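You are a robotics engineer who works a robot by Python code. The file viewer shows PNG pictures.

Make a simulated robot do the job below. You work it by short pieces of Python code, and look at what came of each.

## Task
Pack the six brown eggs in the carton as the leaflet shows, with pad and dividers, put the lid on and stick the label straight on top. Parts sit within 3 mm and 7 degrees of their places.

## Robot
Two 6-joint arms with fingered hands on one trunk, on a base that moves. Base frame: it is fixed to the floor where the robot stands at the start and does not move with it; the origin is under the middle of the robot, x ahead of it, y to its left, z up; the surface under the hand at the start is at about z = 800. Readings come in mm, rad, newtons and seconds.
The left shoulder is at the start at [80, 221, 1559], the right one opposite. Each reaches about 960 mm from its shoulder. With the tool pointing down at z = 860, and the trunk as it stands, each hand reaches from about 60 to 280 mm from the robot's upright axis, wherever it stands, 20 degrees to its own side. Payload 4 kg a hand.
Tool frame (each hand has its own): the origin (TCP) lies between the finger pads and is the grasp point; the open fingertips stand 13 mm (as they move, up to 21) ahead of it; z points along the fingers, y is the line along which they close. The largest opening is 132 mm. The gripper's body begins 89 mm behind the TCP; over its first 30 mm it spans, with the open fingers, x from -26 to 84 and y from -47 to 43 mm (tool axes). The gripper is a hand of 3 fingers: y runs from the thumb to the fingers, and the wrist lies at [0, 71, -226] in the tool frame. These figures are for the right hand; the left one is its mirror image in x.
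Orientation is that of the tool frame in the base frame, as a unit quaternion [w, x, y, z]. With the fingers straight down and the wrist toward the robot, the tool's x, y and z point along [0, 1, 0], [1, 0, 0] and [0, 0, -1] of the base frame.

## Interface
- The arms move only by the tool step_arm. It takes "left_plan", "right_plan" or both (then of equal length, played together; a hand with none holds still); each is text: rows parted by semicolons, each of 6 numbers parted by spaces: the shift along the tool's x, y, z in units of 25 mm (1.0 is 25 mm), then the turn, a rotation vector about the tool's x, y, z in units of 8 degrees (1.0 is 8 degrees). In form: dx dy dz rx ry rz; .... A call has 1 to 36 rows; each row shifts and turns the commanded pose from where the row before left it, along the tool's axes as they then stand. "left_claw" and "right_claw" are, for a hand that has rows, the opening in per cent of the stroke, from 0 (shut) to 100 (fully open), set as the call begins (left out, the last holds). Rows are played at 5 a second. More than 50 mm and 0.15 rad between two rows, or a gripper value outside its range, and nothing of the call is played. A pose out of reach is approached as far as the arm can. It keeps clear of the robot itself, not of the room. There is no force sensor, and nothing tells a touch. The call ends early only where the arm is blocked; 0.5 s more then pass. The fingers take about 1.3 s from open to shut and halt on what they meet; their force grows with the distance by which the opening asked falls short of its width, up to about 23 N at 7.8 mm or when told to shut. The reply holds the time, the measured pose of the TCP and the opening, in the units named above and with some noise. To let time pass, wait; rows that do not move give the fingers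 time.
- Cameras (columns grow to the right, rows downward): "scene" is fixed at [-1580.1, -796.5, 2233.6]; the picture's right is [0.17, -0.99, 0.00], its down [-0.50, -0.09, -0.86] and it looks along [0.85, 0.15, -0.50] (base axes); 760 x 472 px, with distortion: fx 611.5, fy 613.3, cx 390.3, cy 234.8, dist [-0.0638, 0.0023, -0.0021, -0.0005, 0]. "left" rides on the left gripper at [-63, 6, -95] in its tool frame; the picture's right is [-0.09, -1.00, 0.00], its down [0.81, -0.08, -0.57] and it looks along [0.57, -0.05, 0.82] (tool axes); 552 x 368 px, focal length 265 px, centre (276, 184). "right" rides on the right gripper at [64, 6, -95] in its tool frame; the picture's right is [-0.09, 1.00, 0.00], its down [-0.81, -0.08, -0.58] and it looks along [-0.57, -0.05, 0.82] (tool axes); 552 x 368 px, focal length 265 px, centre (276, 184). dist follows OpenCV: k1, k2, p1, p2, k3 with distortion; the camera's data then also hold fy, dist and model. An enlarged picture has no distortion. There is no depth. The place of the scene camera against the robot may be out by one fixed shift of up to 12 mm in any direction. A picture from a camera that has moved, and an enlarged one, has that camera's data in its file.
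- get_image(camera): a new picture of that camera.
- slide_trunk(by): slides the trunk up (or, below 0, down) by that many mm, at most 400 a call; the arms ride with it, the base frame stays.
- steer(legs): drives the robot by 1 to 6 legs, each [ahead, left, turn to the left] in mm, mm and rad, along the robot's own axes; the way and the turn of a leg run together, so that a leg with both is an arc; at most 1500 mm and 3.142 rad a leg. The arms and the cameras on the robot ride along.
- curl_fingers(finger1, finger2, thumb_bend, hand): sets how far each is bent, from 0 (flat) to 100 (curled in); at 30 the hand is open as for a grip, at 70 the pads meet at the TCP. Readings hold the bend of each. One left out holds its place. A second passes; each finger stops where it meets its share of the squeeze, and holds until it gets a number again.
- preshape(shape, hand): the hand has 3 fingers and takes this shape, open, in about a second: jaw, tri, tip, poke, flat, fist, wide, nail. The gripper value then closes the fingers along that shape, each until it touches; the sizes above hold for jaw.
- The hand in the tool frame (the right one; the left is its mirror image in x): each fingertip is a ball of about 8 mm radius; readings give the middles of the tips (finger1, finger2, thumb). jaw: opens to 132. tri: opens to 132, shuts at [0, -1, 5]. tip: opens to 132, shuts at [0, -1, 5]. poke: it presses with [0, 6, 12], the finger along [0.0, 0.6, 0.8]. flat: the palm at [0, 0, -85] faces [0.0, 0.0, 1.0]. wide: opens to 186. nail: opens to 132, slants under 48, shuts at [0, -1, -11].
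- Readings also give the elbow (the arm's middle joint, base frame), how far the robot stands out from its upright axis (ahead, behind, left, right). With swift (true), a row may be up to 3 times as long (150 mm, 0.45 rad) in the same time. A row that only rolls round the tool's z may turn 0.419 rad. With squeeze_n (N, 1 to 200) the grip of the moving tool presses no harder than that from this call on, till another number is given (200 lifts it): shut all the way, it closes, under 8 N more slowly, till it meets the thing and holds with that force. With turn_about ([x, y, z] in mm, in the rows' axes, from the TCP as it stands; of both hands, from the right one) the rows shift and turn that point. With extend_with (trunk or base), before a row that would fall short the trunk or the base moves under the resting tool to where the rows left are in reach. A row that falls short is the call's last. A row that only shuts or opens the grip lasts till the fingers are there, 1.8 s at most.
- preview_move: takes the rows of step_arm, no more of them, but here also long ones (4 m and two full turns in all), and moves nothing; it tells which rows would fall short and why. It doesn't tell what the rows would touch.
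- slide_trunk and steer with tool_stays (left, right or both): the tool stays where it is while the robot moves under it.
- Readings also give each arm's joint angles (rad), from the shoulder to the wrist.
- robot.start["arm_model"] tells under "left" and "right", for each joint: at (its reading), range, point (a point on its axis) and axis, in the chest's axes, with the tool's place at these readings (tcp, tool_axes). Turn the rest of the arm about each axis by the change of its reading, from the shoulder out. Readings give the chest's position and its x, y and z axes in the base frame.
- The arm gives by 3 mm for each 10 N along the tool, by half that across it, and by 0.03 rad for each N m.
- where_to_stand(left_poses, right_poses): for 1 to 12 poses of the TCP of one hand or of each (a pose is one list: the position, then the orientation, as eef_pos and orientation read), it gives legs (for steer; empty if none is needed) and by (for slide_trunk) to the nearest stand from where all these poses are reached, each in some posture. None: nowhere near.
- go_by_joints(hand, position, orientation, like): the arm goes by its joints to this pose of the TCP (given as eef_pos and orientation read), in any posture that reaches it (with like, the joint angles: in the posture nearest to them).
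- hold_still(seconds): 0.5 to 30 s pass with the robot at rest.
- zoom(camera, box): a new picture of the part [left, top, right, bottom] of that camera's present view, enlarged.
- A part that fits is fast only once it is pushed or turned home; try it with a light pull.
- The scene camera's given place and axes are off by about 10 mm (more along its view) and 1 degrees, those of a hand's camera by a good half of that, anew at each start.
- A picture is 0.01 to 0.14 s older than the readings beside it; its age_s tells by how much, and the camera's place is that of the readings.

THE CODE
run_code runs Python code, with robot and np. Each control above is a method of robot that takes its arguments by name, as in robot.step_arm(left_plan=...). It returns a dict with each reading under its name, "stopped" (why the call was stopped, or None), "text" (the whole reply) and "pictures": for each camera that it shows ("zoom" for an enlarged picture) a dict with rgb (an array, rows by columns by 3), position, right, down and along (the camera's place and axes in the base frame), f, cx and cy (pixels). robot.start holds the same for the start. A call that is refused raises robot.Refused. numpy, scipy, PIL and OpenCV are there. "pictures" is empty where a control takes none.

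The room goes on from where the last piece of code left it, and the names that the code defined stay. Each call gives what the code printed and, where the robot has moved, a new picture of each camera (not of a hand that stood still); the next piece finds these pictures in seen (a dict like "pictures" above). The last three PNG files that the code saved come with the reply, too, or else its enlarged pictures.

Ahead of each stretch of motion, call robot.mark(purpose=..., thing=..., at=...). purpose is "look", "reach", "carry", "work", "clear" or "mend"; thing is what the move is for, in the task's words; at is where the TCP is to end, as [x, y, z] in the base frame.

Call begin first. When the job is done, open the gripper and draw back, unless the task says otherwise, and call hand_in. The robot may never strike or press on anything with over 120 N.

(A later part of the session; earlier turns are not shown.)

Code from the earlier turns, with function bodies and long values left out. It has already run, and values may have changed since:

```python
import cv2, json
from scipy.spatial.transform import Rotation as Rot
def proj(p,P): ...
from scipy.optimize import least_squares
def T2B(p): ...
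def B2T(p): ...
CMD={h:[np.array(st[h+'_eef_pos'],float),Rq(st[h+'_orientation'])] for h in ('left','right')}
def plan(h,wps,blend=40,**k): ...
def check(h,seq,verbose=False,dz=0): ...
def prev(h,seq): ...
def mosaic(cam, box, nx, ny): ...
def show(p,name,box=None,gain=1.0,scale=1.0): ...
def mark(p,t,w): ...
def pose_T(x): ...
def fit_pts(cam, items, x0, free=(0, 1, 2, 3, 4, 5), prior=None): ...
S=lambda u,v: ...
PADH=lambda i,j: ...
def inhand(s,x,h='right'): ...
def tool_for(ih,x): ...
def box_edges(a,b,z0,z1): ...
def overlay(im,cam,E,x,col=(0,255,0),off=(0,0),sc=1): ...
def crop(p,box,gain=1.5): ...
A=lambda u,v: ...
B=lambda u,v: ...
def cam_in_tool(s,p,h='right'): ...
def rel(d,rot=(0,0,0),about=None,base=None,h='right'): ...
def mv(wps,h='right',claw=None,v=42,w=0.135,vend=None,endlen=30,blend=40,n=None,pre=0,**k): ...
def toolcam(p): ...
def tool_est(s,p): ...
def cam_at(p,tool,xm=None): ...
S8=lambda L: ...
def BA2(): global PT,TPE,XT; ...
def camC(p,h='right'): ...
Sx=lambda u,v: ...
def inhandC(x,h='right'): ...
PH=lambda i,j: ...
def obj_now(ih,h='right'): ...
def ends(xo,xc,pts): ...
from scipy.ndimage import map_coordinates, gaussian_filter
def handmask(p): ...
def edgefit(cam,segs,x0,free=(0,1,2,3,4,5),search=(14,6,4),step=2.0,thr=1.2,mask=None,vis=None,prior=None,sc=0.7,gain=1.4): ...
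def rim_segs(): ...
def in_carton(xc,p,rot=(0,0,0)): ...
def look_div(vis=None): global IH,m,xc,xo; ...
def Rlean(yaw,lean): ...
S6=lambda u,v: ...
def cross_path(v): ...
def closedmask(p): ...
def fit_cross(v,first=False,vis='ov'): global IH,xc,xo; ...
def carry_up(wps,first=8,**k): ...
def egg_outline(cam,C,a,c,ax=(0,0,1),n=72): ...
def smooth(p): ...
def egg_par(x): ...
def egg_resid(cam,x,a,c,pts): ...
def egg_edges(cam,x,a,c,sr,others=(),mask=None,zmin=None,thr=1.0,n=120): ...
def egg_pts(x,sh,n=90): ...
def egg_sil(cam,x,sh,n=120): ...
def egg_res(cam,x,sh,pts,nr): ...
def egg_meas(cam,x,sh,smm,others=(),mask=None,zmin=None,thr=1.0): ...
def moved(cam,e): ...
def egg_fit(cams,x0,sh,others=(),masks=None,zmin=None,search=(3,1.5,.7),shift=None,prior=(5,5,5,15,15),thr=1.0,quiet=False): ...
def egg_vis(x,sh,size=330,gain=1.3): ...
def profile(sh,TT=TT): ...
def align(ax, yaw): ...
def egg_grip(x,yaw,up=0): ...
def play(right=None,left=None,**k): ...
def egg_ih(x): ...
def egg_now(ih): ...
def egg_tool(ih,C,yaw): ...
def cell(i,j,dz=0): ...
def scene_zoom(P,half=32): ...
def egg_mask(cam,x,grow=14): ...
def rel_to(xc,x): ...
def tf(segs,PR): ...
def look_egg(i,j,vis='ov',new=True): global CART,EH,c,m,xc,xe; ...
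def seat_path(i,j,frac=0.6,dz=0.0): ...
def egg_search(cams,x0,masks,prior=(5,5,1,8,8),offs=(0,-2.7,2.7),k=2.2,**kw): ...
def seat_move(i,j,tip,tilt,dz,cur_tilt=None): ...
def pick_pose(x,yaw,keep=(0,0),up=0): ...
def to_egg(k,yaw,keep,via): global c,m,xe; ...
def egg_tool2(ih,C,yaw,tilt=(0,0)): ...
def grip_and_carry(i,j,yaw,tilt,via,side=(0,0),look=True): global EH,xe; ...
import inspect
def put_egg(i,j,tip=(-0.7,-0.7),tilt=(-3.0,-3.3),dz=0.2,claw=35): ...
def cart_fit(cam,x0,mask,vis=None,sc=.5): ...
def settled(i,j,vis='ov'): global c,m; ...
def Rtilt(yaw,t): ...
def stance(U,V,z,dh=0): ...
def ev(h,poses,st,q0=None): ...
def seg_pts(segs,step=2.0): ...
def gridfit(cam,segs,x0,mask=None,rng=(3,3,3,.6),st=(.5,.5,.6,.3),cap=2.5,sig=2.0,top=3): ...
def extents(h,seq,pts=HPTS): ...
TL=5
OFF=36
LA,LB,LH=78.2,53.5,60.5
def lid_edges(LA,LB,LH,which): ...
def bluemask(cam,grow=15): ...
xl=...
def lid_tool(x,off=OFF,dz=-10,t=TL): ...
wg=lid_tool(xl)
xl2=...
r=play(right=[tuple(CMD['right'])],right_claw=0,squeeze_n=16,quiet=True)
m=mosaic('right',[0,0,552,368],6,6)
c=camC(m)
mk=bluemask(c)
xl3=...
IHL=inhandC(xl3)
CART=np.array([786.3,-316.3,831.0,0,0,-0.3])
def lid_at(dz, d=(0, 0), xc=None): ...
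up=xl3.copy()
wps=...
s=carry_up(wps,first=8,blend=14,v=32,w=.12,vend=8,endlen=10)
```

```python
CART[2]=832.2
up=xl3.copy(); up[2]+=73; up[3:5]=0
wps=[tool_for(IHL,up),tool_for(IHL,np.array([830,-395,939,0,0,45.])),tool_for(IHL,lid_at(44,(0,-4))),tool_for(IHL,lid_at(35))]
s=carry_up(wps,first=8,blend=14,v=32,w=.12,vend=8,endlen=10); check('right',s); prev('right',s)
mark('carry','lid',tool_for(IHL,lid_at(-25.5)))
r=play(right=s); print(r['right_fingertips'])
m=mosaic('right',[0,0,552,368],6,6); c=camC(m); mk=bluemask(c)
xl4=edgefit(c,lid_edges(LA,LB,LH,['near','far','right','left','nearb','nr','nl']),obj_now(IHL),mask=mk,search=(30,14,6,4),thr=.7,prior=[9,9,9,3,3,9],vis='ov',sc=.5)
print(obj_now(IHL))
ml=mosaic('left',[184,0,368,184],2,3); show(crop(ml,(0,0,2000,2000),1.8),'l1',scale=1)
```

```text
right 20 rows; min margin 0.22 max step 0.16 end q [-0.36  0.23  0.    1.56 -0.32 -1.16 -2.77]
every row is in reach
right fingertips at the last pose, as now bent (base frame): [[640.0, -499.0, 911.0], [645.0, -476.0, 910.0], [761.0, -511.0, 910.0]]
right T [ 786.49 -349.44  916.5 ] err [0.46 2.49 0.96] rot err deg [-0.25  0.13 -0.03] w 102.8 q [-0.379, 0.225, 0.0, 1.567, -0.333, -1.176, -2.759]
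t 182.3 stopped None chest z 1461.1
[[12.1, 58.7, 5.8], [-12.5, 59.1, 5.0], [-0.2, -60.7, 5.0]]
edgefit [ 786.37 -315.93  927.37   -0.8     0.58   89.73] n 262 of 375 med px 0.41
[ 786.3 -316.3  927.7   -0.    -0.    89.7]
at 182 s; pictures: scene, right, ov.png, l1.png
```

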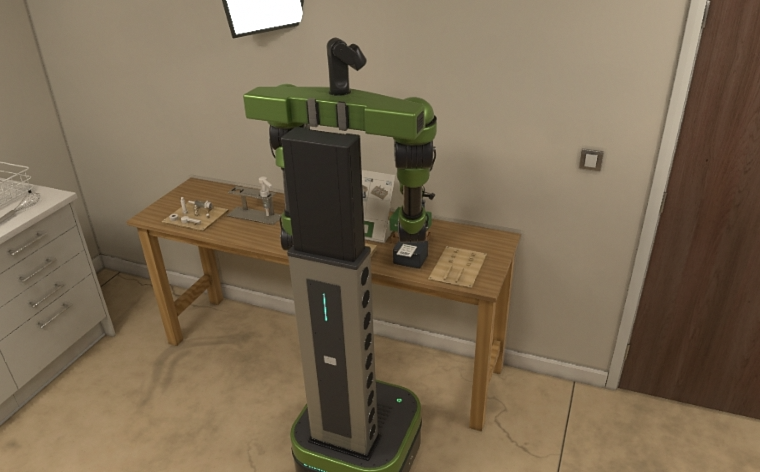

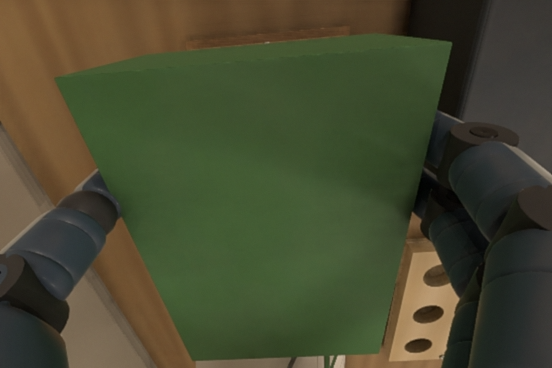

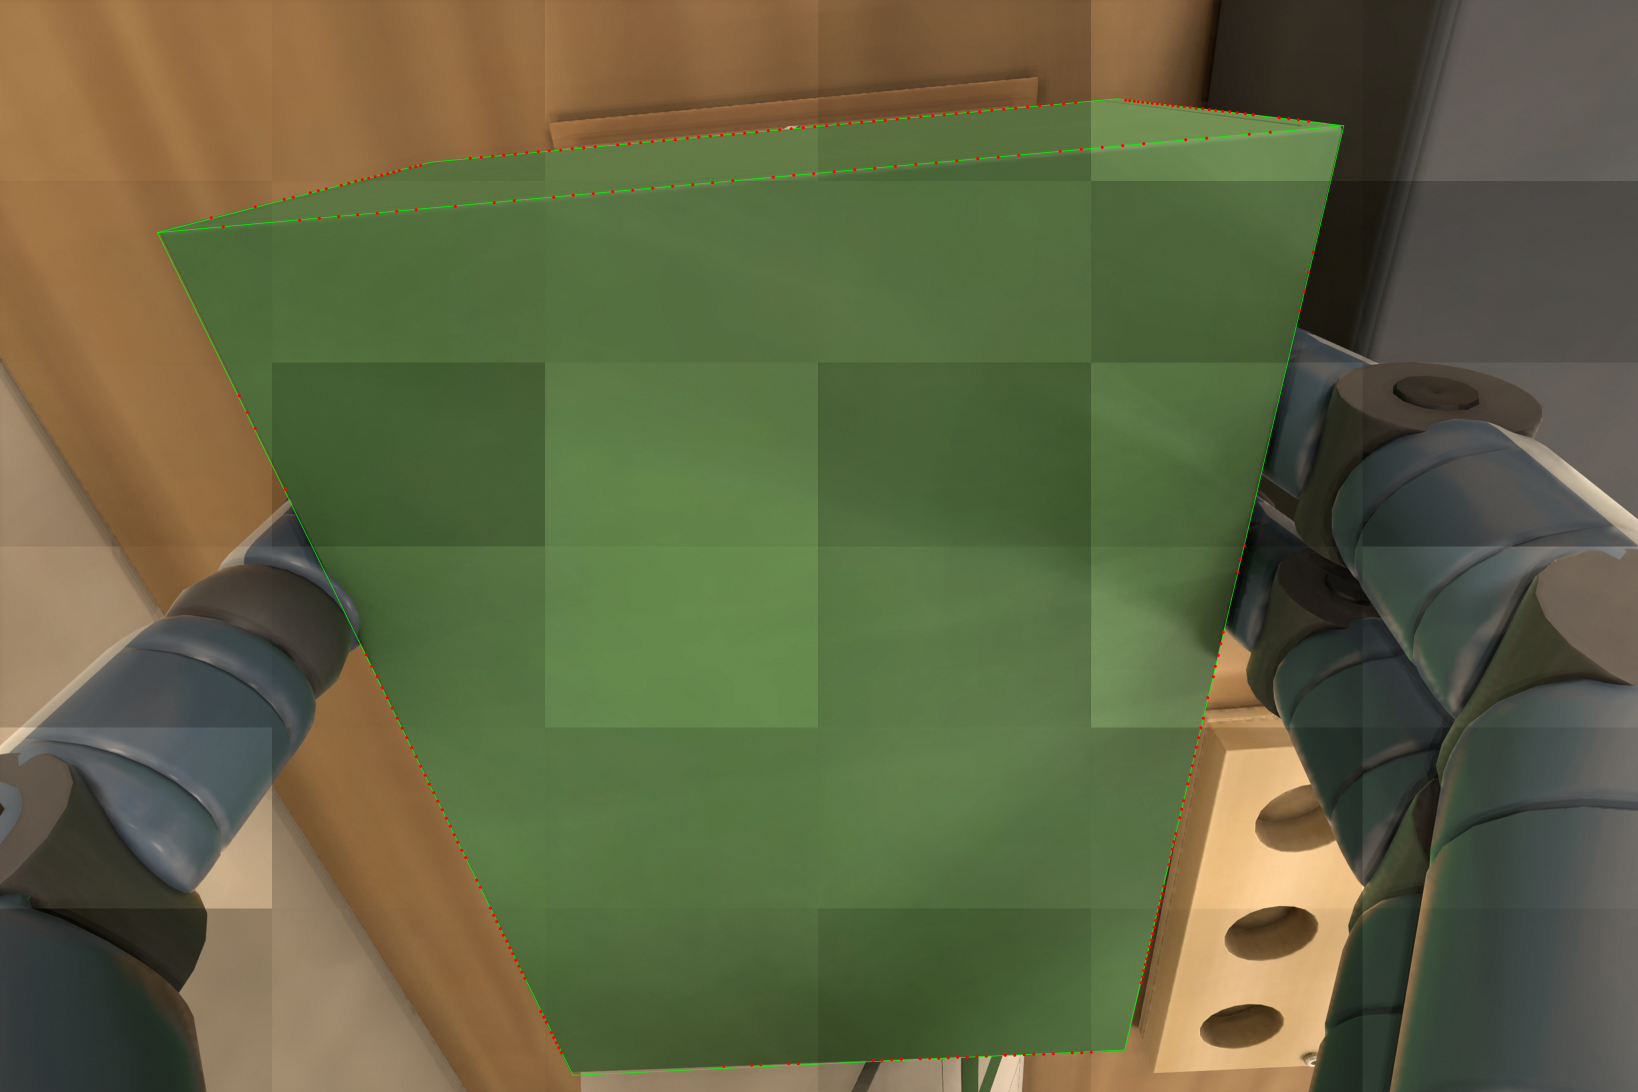

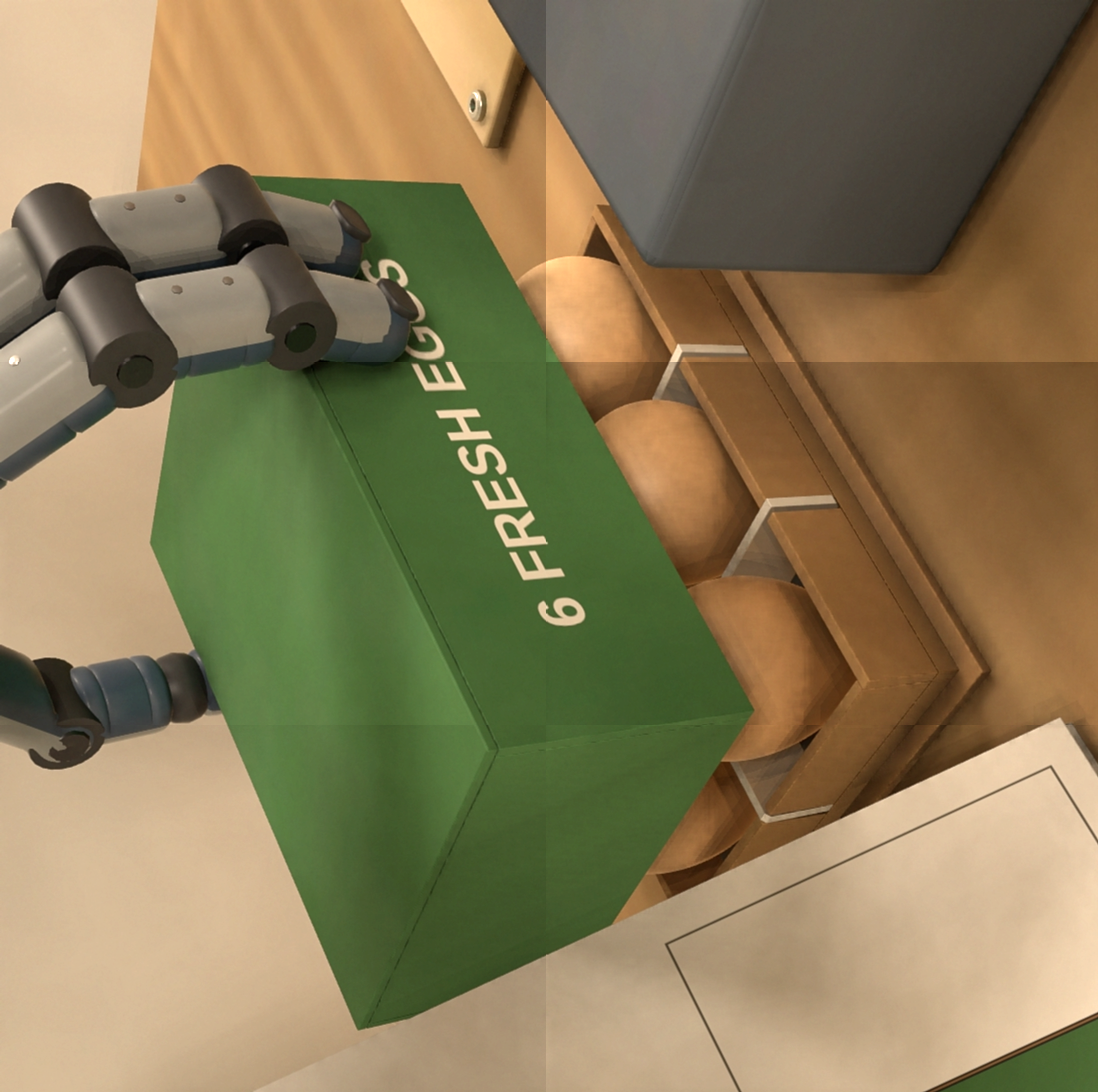

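```python
def edge_meas(cam,segf,x,sr,mask=None,step=2.0,thr=.7):
    # segf: list of segments (object frame). returns seg index, t, target uv, normal
    if 'g12' not in cam: cam['g12']=cv2.GaussianBlur(cam['rgb'].astype(np.float32),(0,0),1.2)
    g=cam['g12'];Hh,Ww=g.shape[:2];P,R=pose_T(np.array(x,float));out=[]
    s=np.arange(-sr-1,sr+1.01,.5)
    for k,(a,b) in enumerate(segf):
        a=np.array(a,float);b=np.array(b,float);L=np.linalg.norm(b-a);n=max(2,int(L/step));ts=(np.arange(n)+.5)/n*(0.94 if L>8 else .6)+(0.03 if L>8 else .2)
        X=a+(b-a)*ts[:,None];uv=proj(cam,P+X@R.T);tg=proj(cam,P+(X+(b-a)/L*.1)@R.T)-uv;tg/=np.linalg.norm(tg,axis=1)[:,None];nr=np.c_[-tg[:,1],tg[:,0]]
        for i in range(n):
            if not(sr+4<uv[i,0]<Ww-sr-5 and sr+4<uv[i,1]<Hh-sr-5): continue
            if mask is not None and mask[int(uv[i,1]),int(uv[i,0])]: continue
            q=(uv[i]+np.array([-3,0,3])[:,None,None]*tg[i]+s[None,:,None]*nr[i]).astype(np.float32)
            pr=np.array([map_coordinates(g[...,ch_],[q[...,1],q[...,0]],order=1,mode='nearest') for ch_ in range(3)]).mean(1)
            gr=np.linalg.norm(np.gradient(pr,.5,axis=1),axis=0);j=np.argmax(gr[2:-2]*np.exp(-(s[2:-2]/sr)**2*.5))+2
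            if gr[j]<thr or gr[j]<gr[j-1] or gr[j]<gr[j+1]: continue
            den=gr[j-1]-2*gr[j]+gr[j+1];out.append((k,ts[i],*(uv[i]+nr[i]*(s[j]+(.25*(gr[j-1]-gr[j+1])/den if den<0 else 0))),*nr[i]))
    return np.array(out).reshape(-1,6)
def edge_res(cam,segf,x,M):
    if not len(M): return np.zeros(0)
    S=np.array(segf,float);k=M[:,0].astype(int);X=S[k,0]+(S[k,1]-S[k,0])*M[:,1:2];P,R=pose_T(np.array(x,float))
    return ((proj(cam,P+X@R.T)-M[:,2:4])*M[:,4:6]).sum(1)
def cam_adj(cam,e):  # e: shift (T) and rotvec (deg, T) about the camera's own place
    Q=Rot.from_rotvec(T2B(np.radians(e[3:6]))).as_matrix(); o=dict(cam); o['position']=np.array(cam['position'])+T2B(e[:3])
    for k in ('right','down','along'): o[k]=Q@np.array(cam[k])
    return o
LCAM0={k:np.array(ml[k]) for k in ('position','right','down','along')}
def camL(p): o=dict(p); o.update(LCAM0); return o
cl=camL(ml)
it=[('p',(54.8,-79.3,-25.5),(549*2,123*2)),('p',(-54.8,-79.3,-25.5),(1038*2,77*2))]
xcR=fit_pts(c,it,CART,free=(0,1,2,5))
it=[('p',(-50,74.1,0),(864,686)),('p',(-50,-74.1,0),(607,206)),('p',(-54.8,79.3,-25.5),(984,672)),('p',(-50,24.2,0),(768,505)),('p',(-50,-24.2,0),(679,349)),('p',(0,74.1,0),(766,821))]
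xcL=fit_pts(cl,it,CART,prior=[30,30,30,.5,.5,3])
it=[('p',(LA,LB,0),(497,749)),('p',(LA,LB,-LH),(753,709)),('p',(-LA,LB,-LH),(460,184)),('p',(LA,-LB,0),(359,1028)),('p',(-LA,-LB,0),(150,541))]
xlL=fit_pts(cl,it,xl4,prior=[30,30,30,2,2,3])
```

```text
pose [ 784.68 -318.42  829.8     0.      0.     -0.25] rms px 0.0 max 0.0
pose [ 788.56 -317.18  830.99    1.8     1.31    0.13] rms px 2.4 max 4.4
pose [ 792.9  -318.77  926.12   -1.29    0.13   89.74] rms px 0.8 max 1.5
at 182 s; pictures: none, as the robot has not moved
```

```python
def segsets(d):
    la,lb,lh,fa,fb,fz,ca,cb=d
    return dict(lr=lid_edges(la,lb,lh,['near','far','right','left','nearb','nr','nl']),
      ll=lid_edges(la,lb,lh,['far','left','right','leftb','farb','fl','nl','fr']),
      cr=[((fa,-fb,-fz),(-fa,-fb,-fz)),((fa,-fb,-fz),(fa,-fb+6,-fz)),((-fa,-fb,-fz),(-fa,-fb+6,-fz))],
      cl=[((-ca,-cb,0),(-ca,-28,0)),((-ca,-20,0),(-ca,20,0)),((-ca,28,0),(-ca,cb,0)),((-ca,cb,0),(-4,cb,0)),((-fa,-30,-fz),(-fa,fb,-fz)),((-fa,fb,-fz),(-15,fb,-fz)),((-ca,cb,0),(-ca,cb,-22)),((-ca,-cb,0),(-ca+3,-cb,0))]+
         [((-ca,v,0),(-ca,v,-20)) for v in (24.2,)][:0])
DIM0=np.array([LA,LB,LH,54.8,79.3,25.5,50,74.1])
def leaf_mask(cam):
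    a=cv2.GaussianBlur(cam['rgb'].astype(np.float32),(0,0),2); k=(a[...,2]>0.68*a[...,0])&(a[...,0]>95)&(a[...,0]>a[...,1])
    return k
def joint_lid(cR,cL,xl,xc,eL,dim=DIM0,search=(10,5,3),free_dim=True,useL=('ll','cl'),sd_e=(8,8,8,1,1,1)):
    mR=bluemask(cR); mL=np.zeros(cL['rgb'].shape[:2],bool)
    y=np.r_[xl,xc[[0,1,2,5]],eL,0,0,dim]; y0=y.copy()
    def un(y): return y[:6],np.r_[y[6:9],0,0,y[9]],y[10:16],np.r_[0,0,0,y[16:18],0],y[18:]
    for sr in search:
        a,b,e,eR,d=un(y);S=segsets(d);CL=cam_adj(cL,e);CR=cam_adj(cR,eR)
        M=dict(lr=edge_meas(CR,S['lr'],a,sr,mR),cr=edge_meas(CR,S['cr'],b,sr,None,step=.7),ll=edge_meas(CL,S['ll'],a,sr*.7,mL),cl=edge_meas(CL,S['cl'],b,sr*.7,mL,step=1.5))
        def f(y):
            a,b,e,eR,d=un(y);S=segsets(d);CL=cam_adj(cL,e);CR=cam_adj(cR,eR)
            return np.r_[edge_res(CR,S['lr'],a,M['lr'])/2,edge_res(CR,S['cr'],b,M['cr'])/2,edge_res(CL,S['ll'],a,M['ll'])/1.5,edge_res(CL,S['cl'],b,M['cl'])/1.5,(e-eL)/sd_e,eR[3:5]/.3,(d-dim)/(.15 if free_dim else .005)]
        so=least_squares(f,y,loss='cauchy',f_scale=.7);y=so.x
    a,b,e,eR,d=un(y);S=segsets(d);CL=cam_adj(cL,e);CR=cam_adj(cR,eR)
    print('lid',a,'\ncarton',b,'\neL',e,'eR',eR[3:5],'\ndim',d)
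    print({k:(len(M[k]),round(float(np.median(np.abs(edge_res(CR if k[1]=='r' else CL,S[k],a if k[0]=='l' else b,M[k])))),2) if len(M[k]) else None) for k in M})
    Pl,Rl=pose_T(a);Pc,Rc=pose_T(b)
    cs=np.array([Rc.T@(Pl+Rl@np.array([i*d[0],j*d[1],-d[2]])-Pc) for i in (-1,1) for j in (-1,1)]); print('lower corners in carton frame\n',cs,'\nmiddle',cs.mean(0))
    return dict(l=a,c=b,e=e,eR=eR,d=d,CL=CL,CR=CR,S=S,M=M,cs=cs)
def vis_joint(J):
    im=crop(J['CL'],(0,0,2000,2000),1.9); overlay(im,J['CL'],J['S']['ll'],J['l'],col=(255,255,0)); overlay(im,J['CL'],J['S']['cl'],J['c'],col=(0,255,255))
    for k in ('ll','cl'):
        for q in J['M'][k]: cv2.circle(im,(int(round(q[2])),int(round(q[3]))),1,(255,0,0),-1)
    show(im,'l1',scale=1.5)
    im=crop(J['CR'],(0,0,4000,700),1.9); overlay(im,J['CR'],J['S']['lr'],J['l'],col=(255,255,0)); overlay(im,J['CR'],J['S']['cr'],J['c'],col=(0,255,255)); show(im[:,700:2500],'ov',scale=1)
# first guess of the left camera's error from the picked points
def f0(e):
    C=cam_adj(cl,e);r=[]
    for x,its in ((xl4,[((LA,LB,0),(497,749)),((LA,LB,-LH),(753,709)),((-LA,LB,-LH),(460,184)),((LA,-LB,0),(359,1028)),((-LA,-LB,0),(150,541))]),(xcR,[((-50,74.1,0),(864,686)),((-50,-74.1,0),(607,206)),((-54.8,79.3,-25.5),(984,672)),((-50,24.2,0),(768,505)),((-50,-24.2,0),(679,349))])):
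        P,R=pose_T(x)
        for X,uv in its: r+=list(proj(C,P+R@np.array(X))-uv)
    return np.r_[r,e/[5,5,5,1,1,1]]
so=least_squares(f0,np.zeros(6)); eL0=so.x; print(eL0,so.fun.round(1))
J=joint_lid(c,cl,xl4,xcR,eL0); vis_joint(J)
```

```text
[-6.04  2.68  3.4  -0.15  0.57  0.17] [-2.7 -0.1 -0.4  3.3  0.3  0.5 -0.9 -0.6  1.  -2.6  6.3 -6.5 -7.5  0.1 -3.4  0.9  3.2  1.3  4.1  3.3 -1.2  0.5  0.7 -0.2  0.6  0.2]
lid [ 786.62 -316.35  926.69   -0.66    1.01   89.71] 
carton [ 784.79 -319.43  829.06    0.      0.     -0.25] 
eL [-3.    2.53  4.68 -0.19  1.16 -0.04] eR [-0.27  0.  ] 
dim [78.18 53.74 60.82 55.29 79.29 26.33 50.02 74.03]
{'lr': (285, 0.39), 'cr': (155, 0.1), 'll': (251, 0.19), 'cl': (191, 0.13)}
lower corners in carton frame
 [[ 55.27 -76.25  38.06]
 [-52.2  -76.16  38.48]
 [ 55.38  80.08  35.15]
 [-52.09  80.16  35.57]] 
middle [ 1.59  1.96 36.82]
at 182 s; pictures: l1.png, ov.png
```

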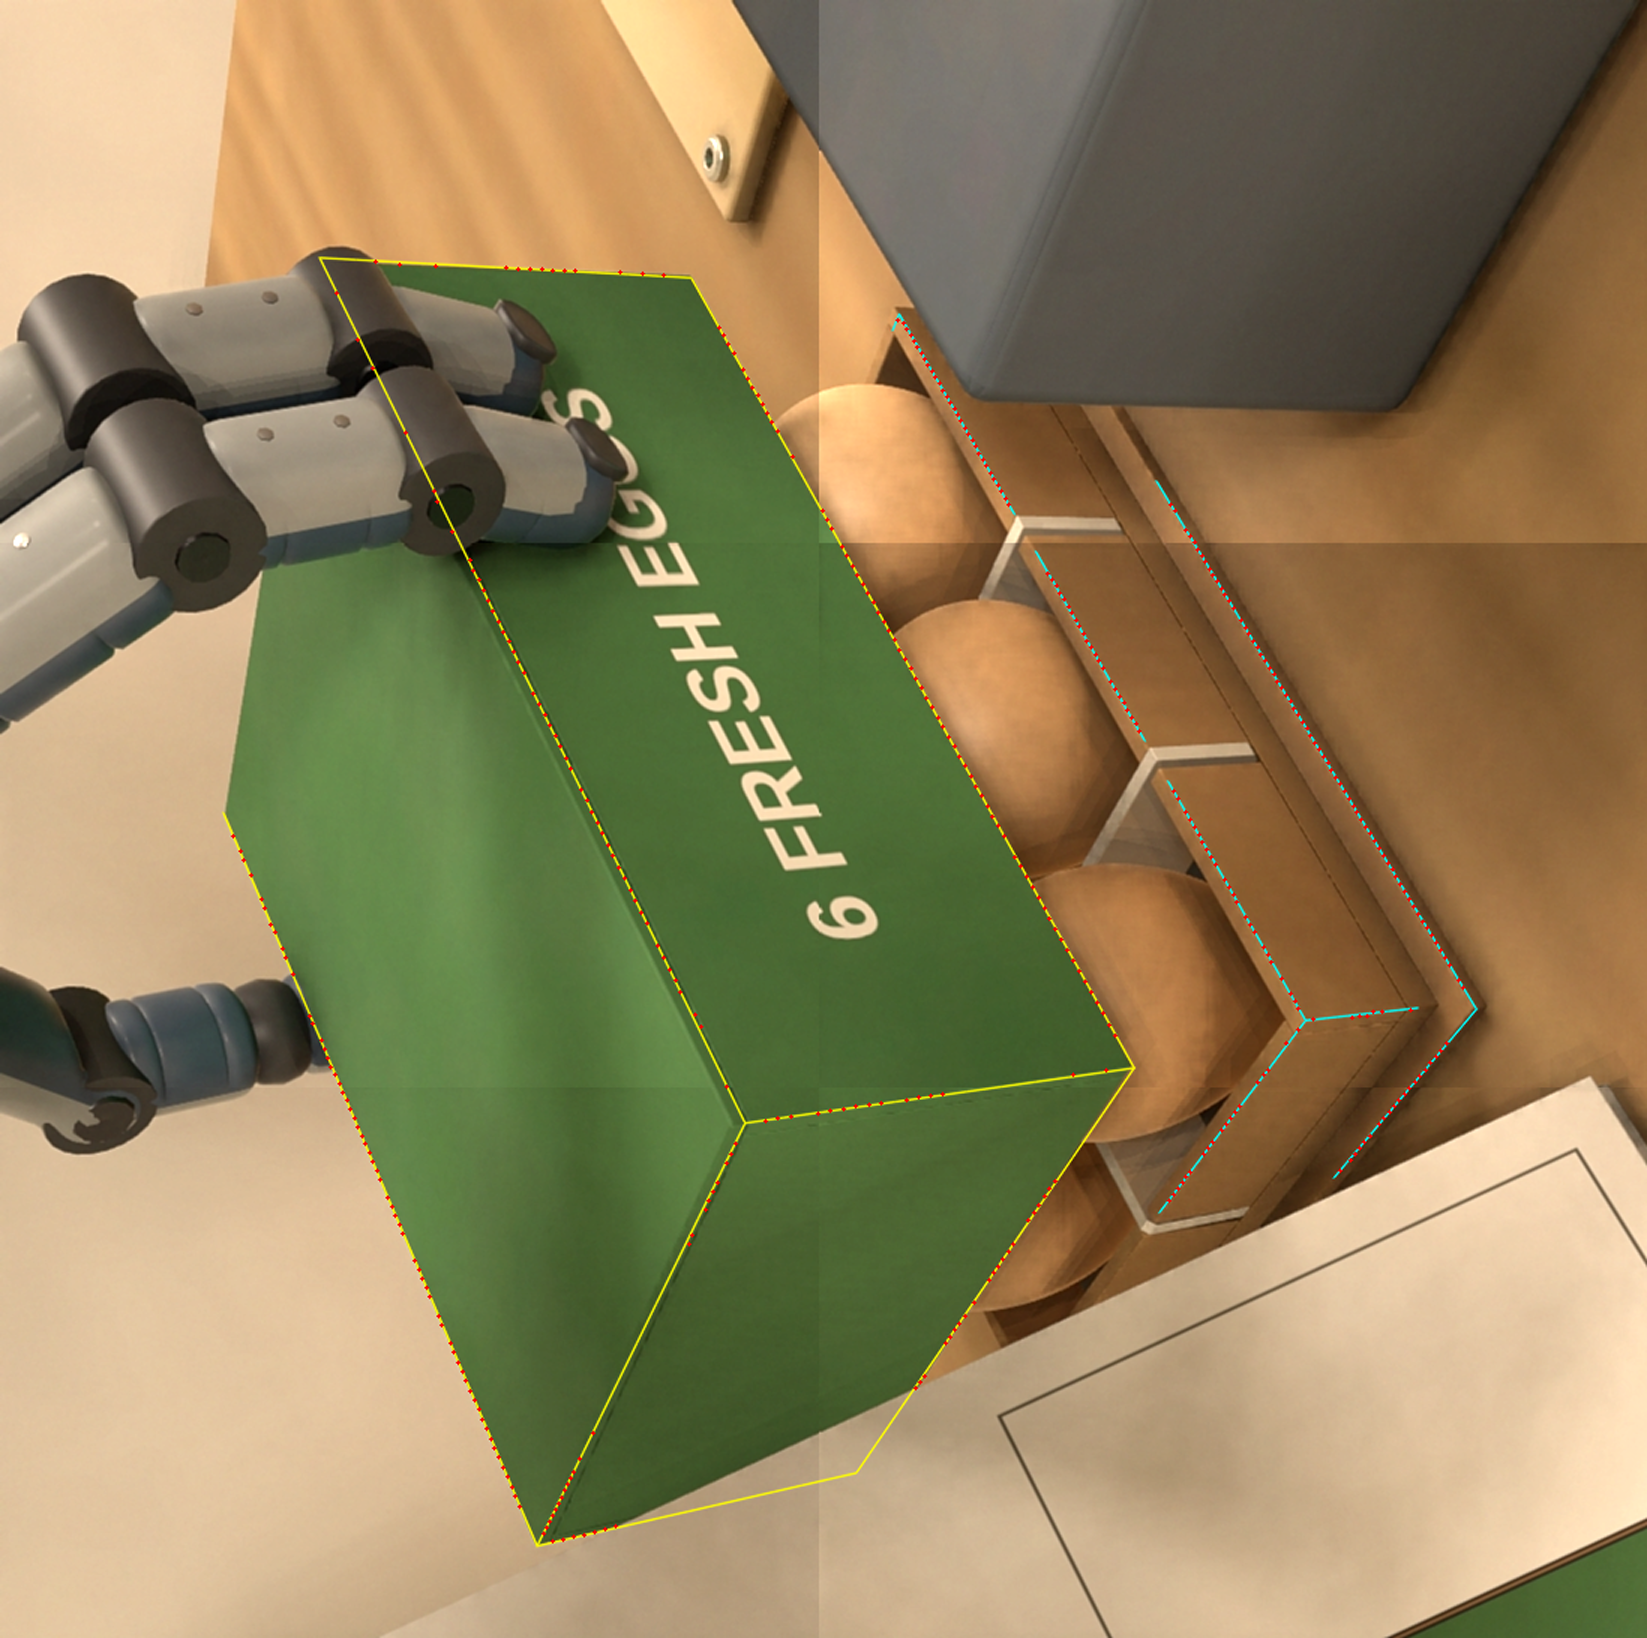

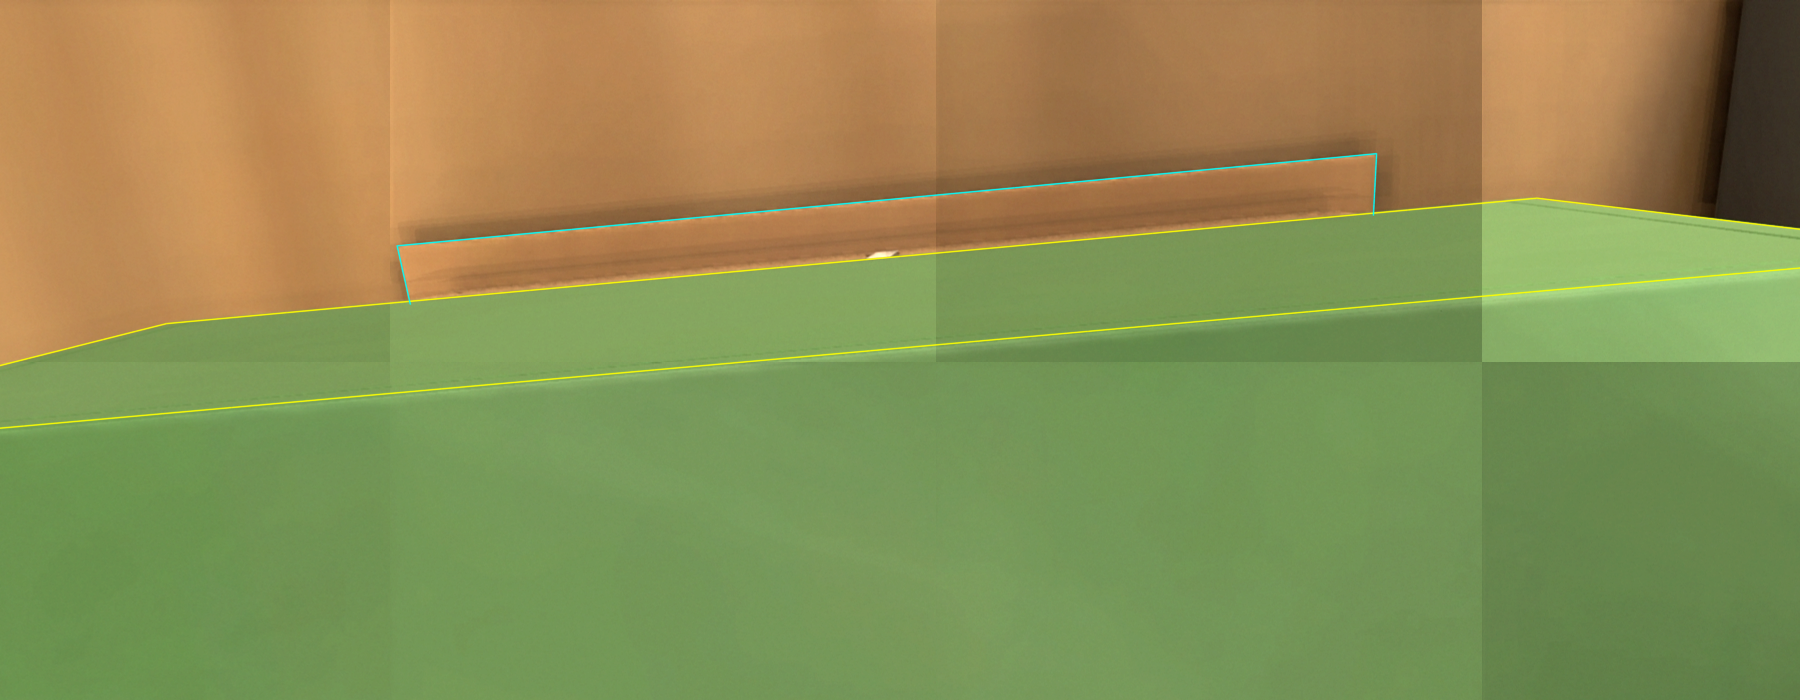

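```python
LA,LB,LH=J['d'][:3]; DIM=J['d'].copy(); eL=J['e'].copy()
IHL=inhandC(J['l']); CART=J['c'].copy()
w1=tool_for(IHL,lid_at(24)); w2=tool_for(IHL,lid_at(5))
s=plan('right',[w1,w2],v=10,vend=5,endlen=6,blend=5); check('right',s)
r=play(right=s)
def look_lid(vis=True):
    global m,c,ml,cl,J,IHL,CART,eL
    m=mosaic('right',[0,0,552,368],6,6); c=camC(m); ml=mosaic('left',[184,0,368,184],2,3); cl=camL(ml)
    J=joint_lid(c,cl,obj_now(IHL),CART,eL,dim=DIM,free_dim=False,search=(12,6,3),sd_e=(3,3,3,.3,.3,.3))
    if vis: vis_joint(J)
look_lid()
```

```text
right 6 rows; min margin 0.23 max step 0.03 end q [-0.35  0.21  0.    1.48 -0.31 -1.07 -2.75]
right T [ 784.91 -354.76  883.5 ] err [0.64 0.04 0.43] rot err deg [-0.3  -0.03 -0.06] w 102.8 q [-0.363, 0.202, 0.0, 1.501, -0.326, -1.077, -2.735]
t 183.9 stopped None chest z 1461.1
lid [ 783.12 -319.51  894.58    0.9     1.04   89.74] 
carton [ 784.97 -320.4   827.1     0.      0.     -0.26] 
eL [-1.29  2.67  4.43 -0.37  1.57 -0.1 ] eR [-0.33  1.23] 
dim [78.18 53.74 60.82 55.29 78.98 26.33 50.02 74.03]
{'lr': (250, 0.33), 'cr': (149, 0.15), 'll': (252, 0.27), 'cl': (190, 0.13)}
lower corners in carton frame
 [[ 50.58 -77.39   5.64]
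 [-56.87 -77.4    7.95]
 [ 50.56  78.96   5.39]
 [-56.9   78.95   7.7 ]] 
middle [-3.16  0.78  6.67]
at 184 s; pictures: scene, right, l1.png, ov.png
```

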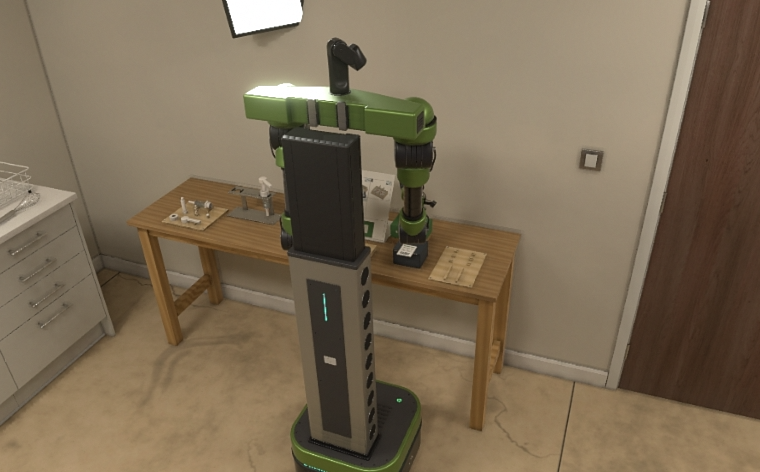

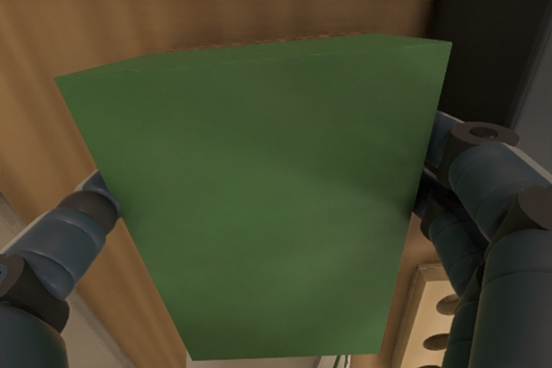

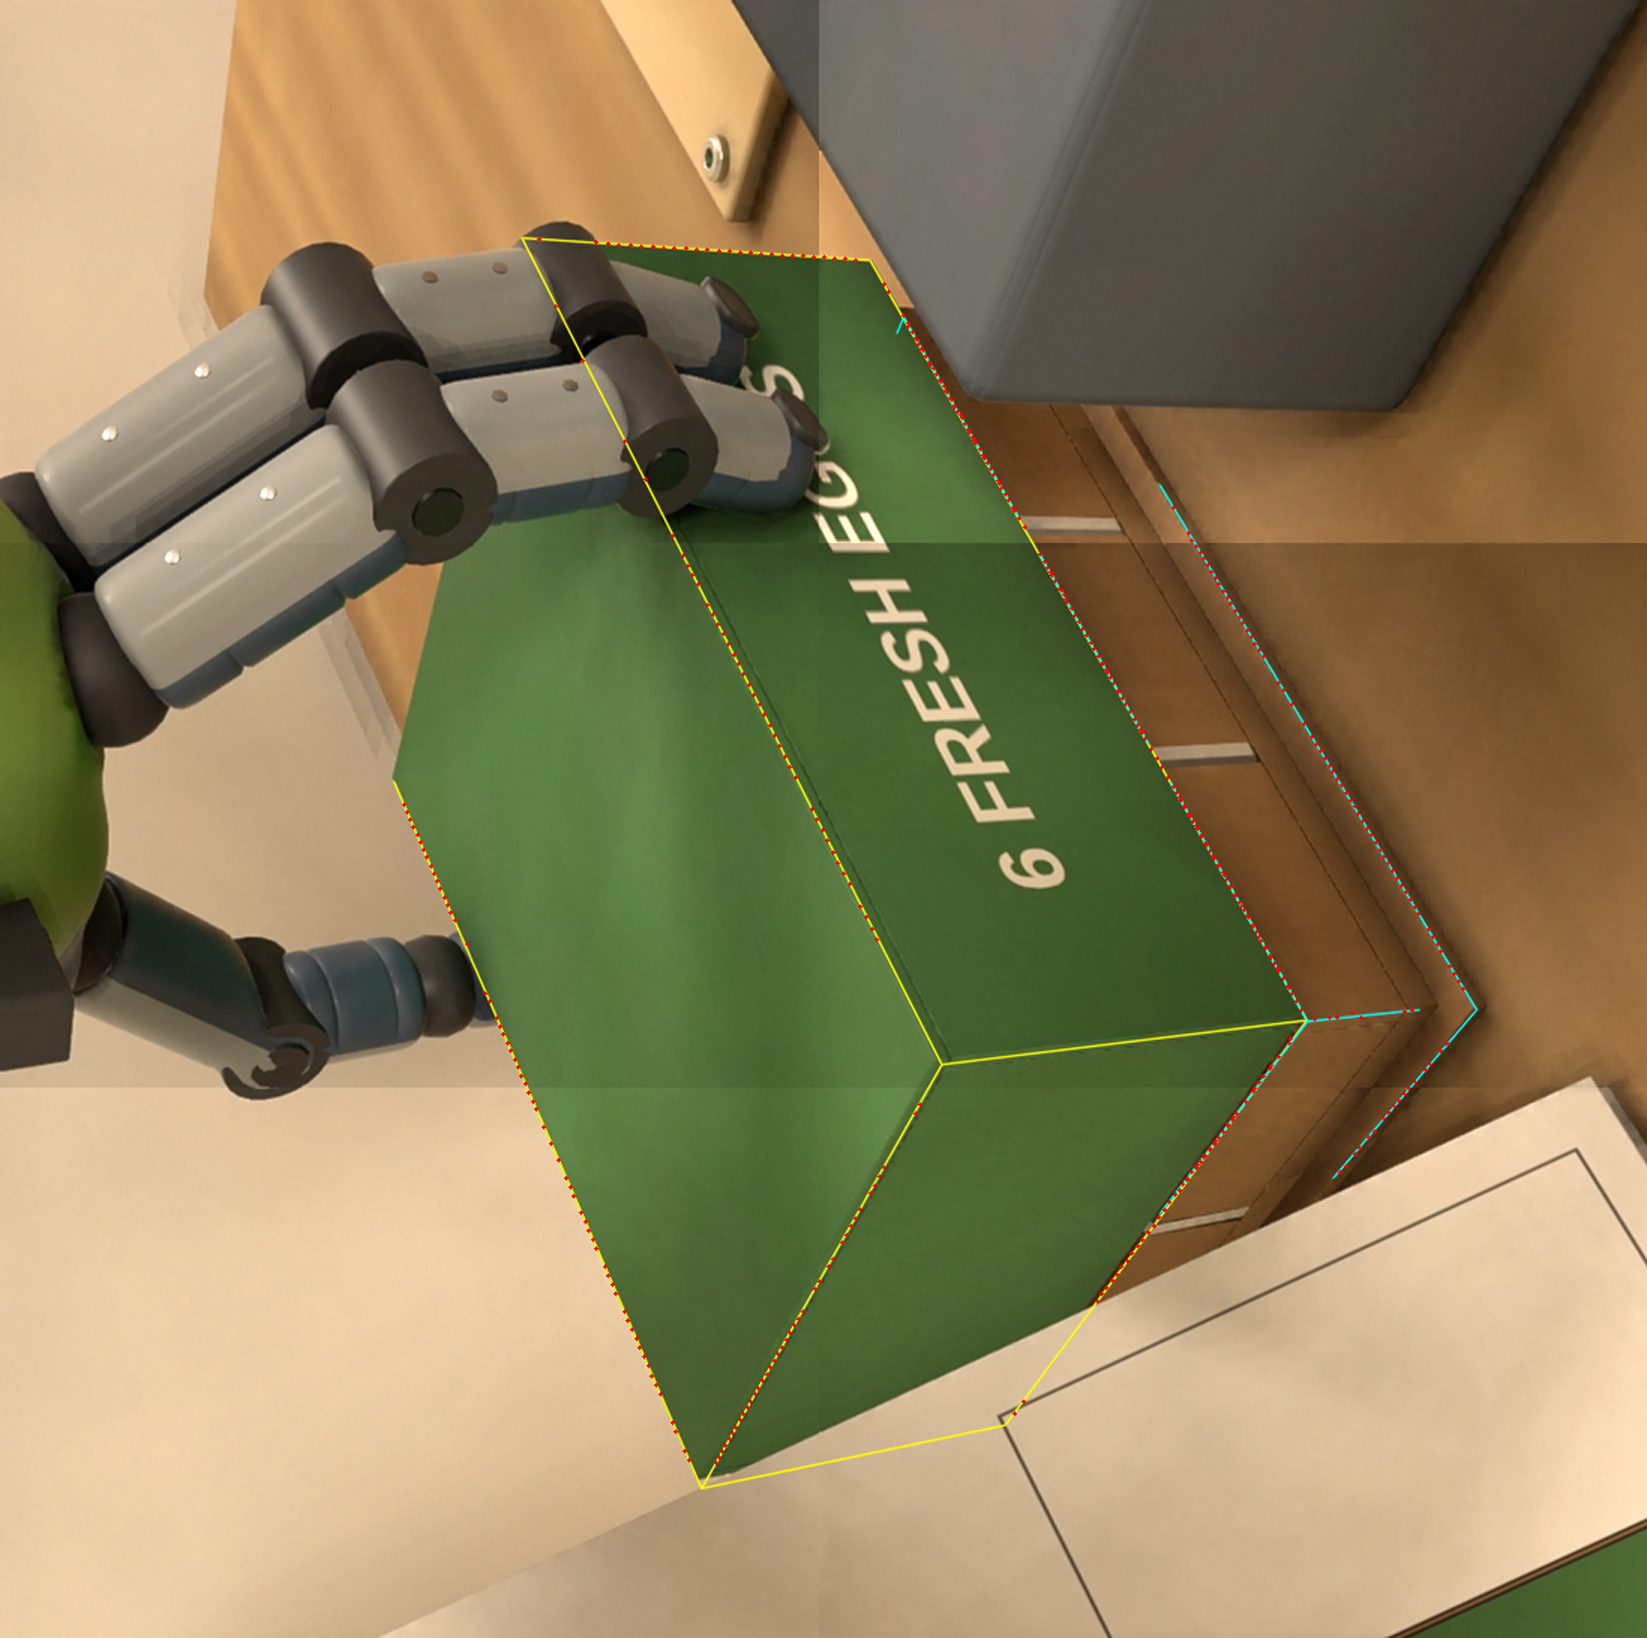

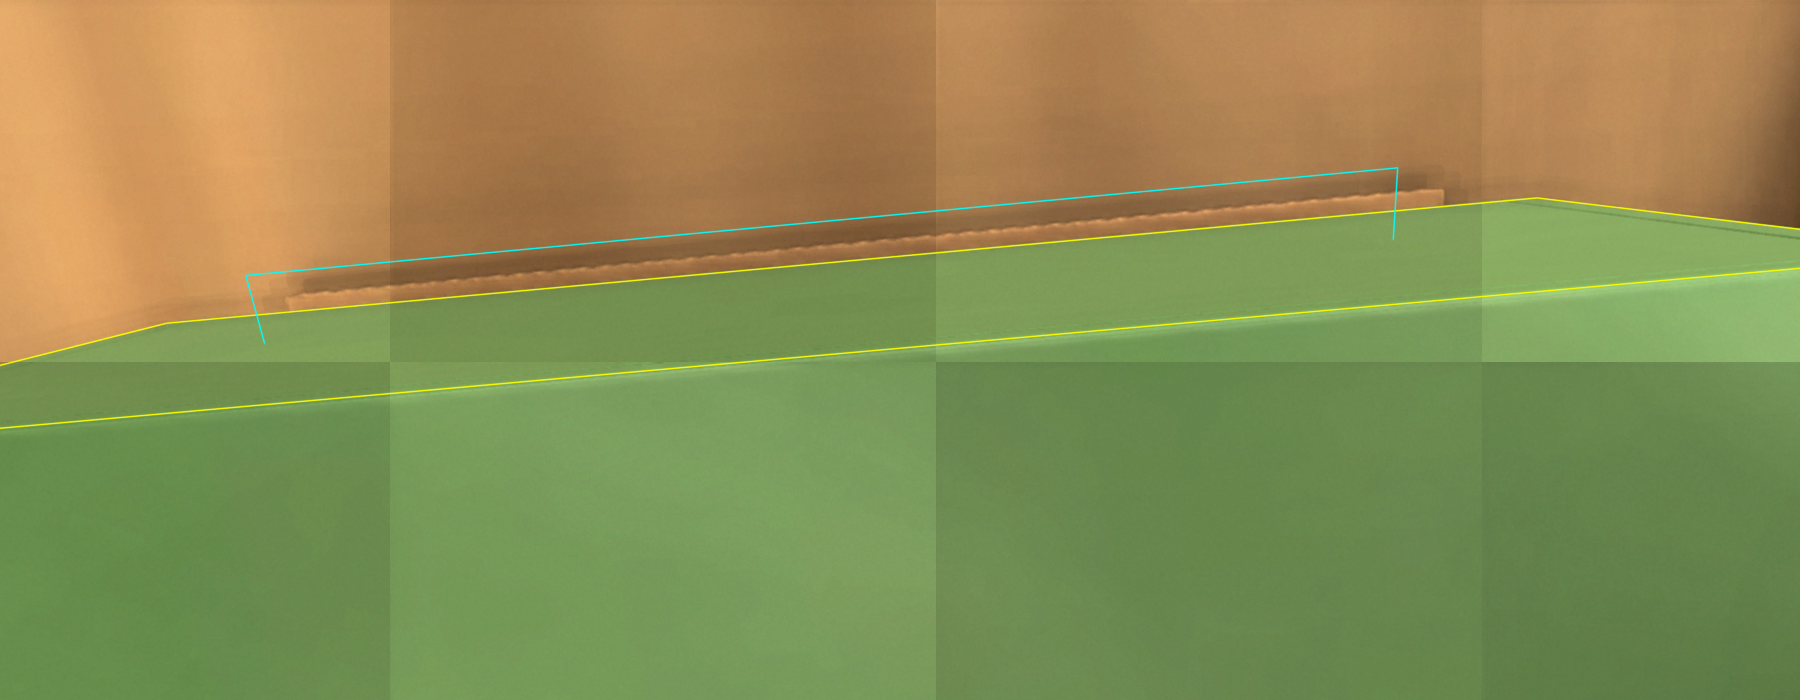

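```python
_seg=segsets
def segsets(d):
    S=_seg(d); la,lb,lh,fa,fb,fz,ca,cb=d
    S['cr']=[((fa,-fb,-fz),(-fa,-fb,-fz)),((fa,-fb,-fz),(fa,-fb+1.3,-fz)),((-fa,-fb,-fz),(-fa,-fb+1.3,-fz))]
    S['cl']=[S['cl'][4],S['cl'][5],((-ca,cb,-6),(-ca,cb,-22))]; return S
it=[('p',(DIM[3],-DIM[4],-DIM[5]),(989,298)),('p',(-DIM[3],-DIM[4],-DIM[5]),(2143,190))]
xcR=fit_pts(c,it,CART,free=(0,1,2,5))
xlR=edgefit(c,lid_edges(LA,LB,LH,['near','far','right','left','nearb','nr','nl']),obj_now(IHL),mask=bluemask(c),search=(8,4),thr=.7,prior=[9,9,9,3,3,9])
print('lid lower middle - carton',B2T(pose_T(xlR)[0]+pose_T(xlR)[1]@[0,0,-LH])-xcR[:3])
J=joint_lid(c,cl,xlR,xcR,eL+np.r_[xcR[:3]-CART[:3],0,0,0],dim=DIM,free_dim=False,search=(5,3),sd_e=(3,3,3,.2,.2,.2)); vis_joint(J)
```

```text
pose [ 784.79 -316.91  828.86    0.      0.     -0.16] rms px 0.0 max 0.0
edgefit [ 784.79 -319.13  895.25    0.22   -0.23   89.75] n 280 of 375 med px 0.25
lid lower middle - carton [ 0.01 -1.92  5.57]
lid [ 784.58 -319.11  895.21    0.33   -0.07   89.75] 
carton [ 785.22 -317.21  829.2     0.      0.     -0.21] 
eL [-4.11  4.51  3.45 -0.17  0.81 -0.  ] eR [-0.01  0.16] 
dim [78.18 53.74 60.82 55.29 79.29 26.33 50.02 74.03]
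{'lr': (261, 0.34), 'cr': (132, 0.28), 'll': (138, 0.18), 'cl': (86, 0.11)}
lower corners in carton frame
 [[ 52.88 -79.84   4.69]
 [-54.6  -79.77   5.  ]
 [ 52.99  76.51   5.38]
 [-54.49  76.58   5.69]] 
middle [-0.81 -1.63  5.19]
at 184 s; pictures: l1.png, ov.png
```

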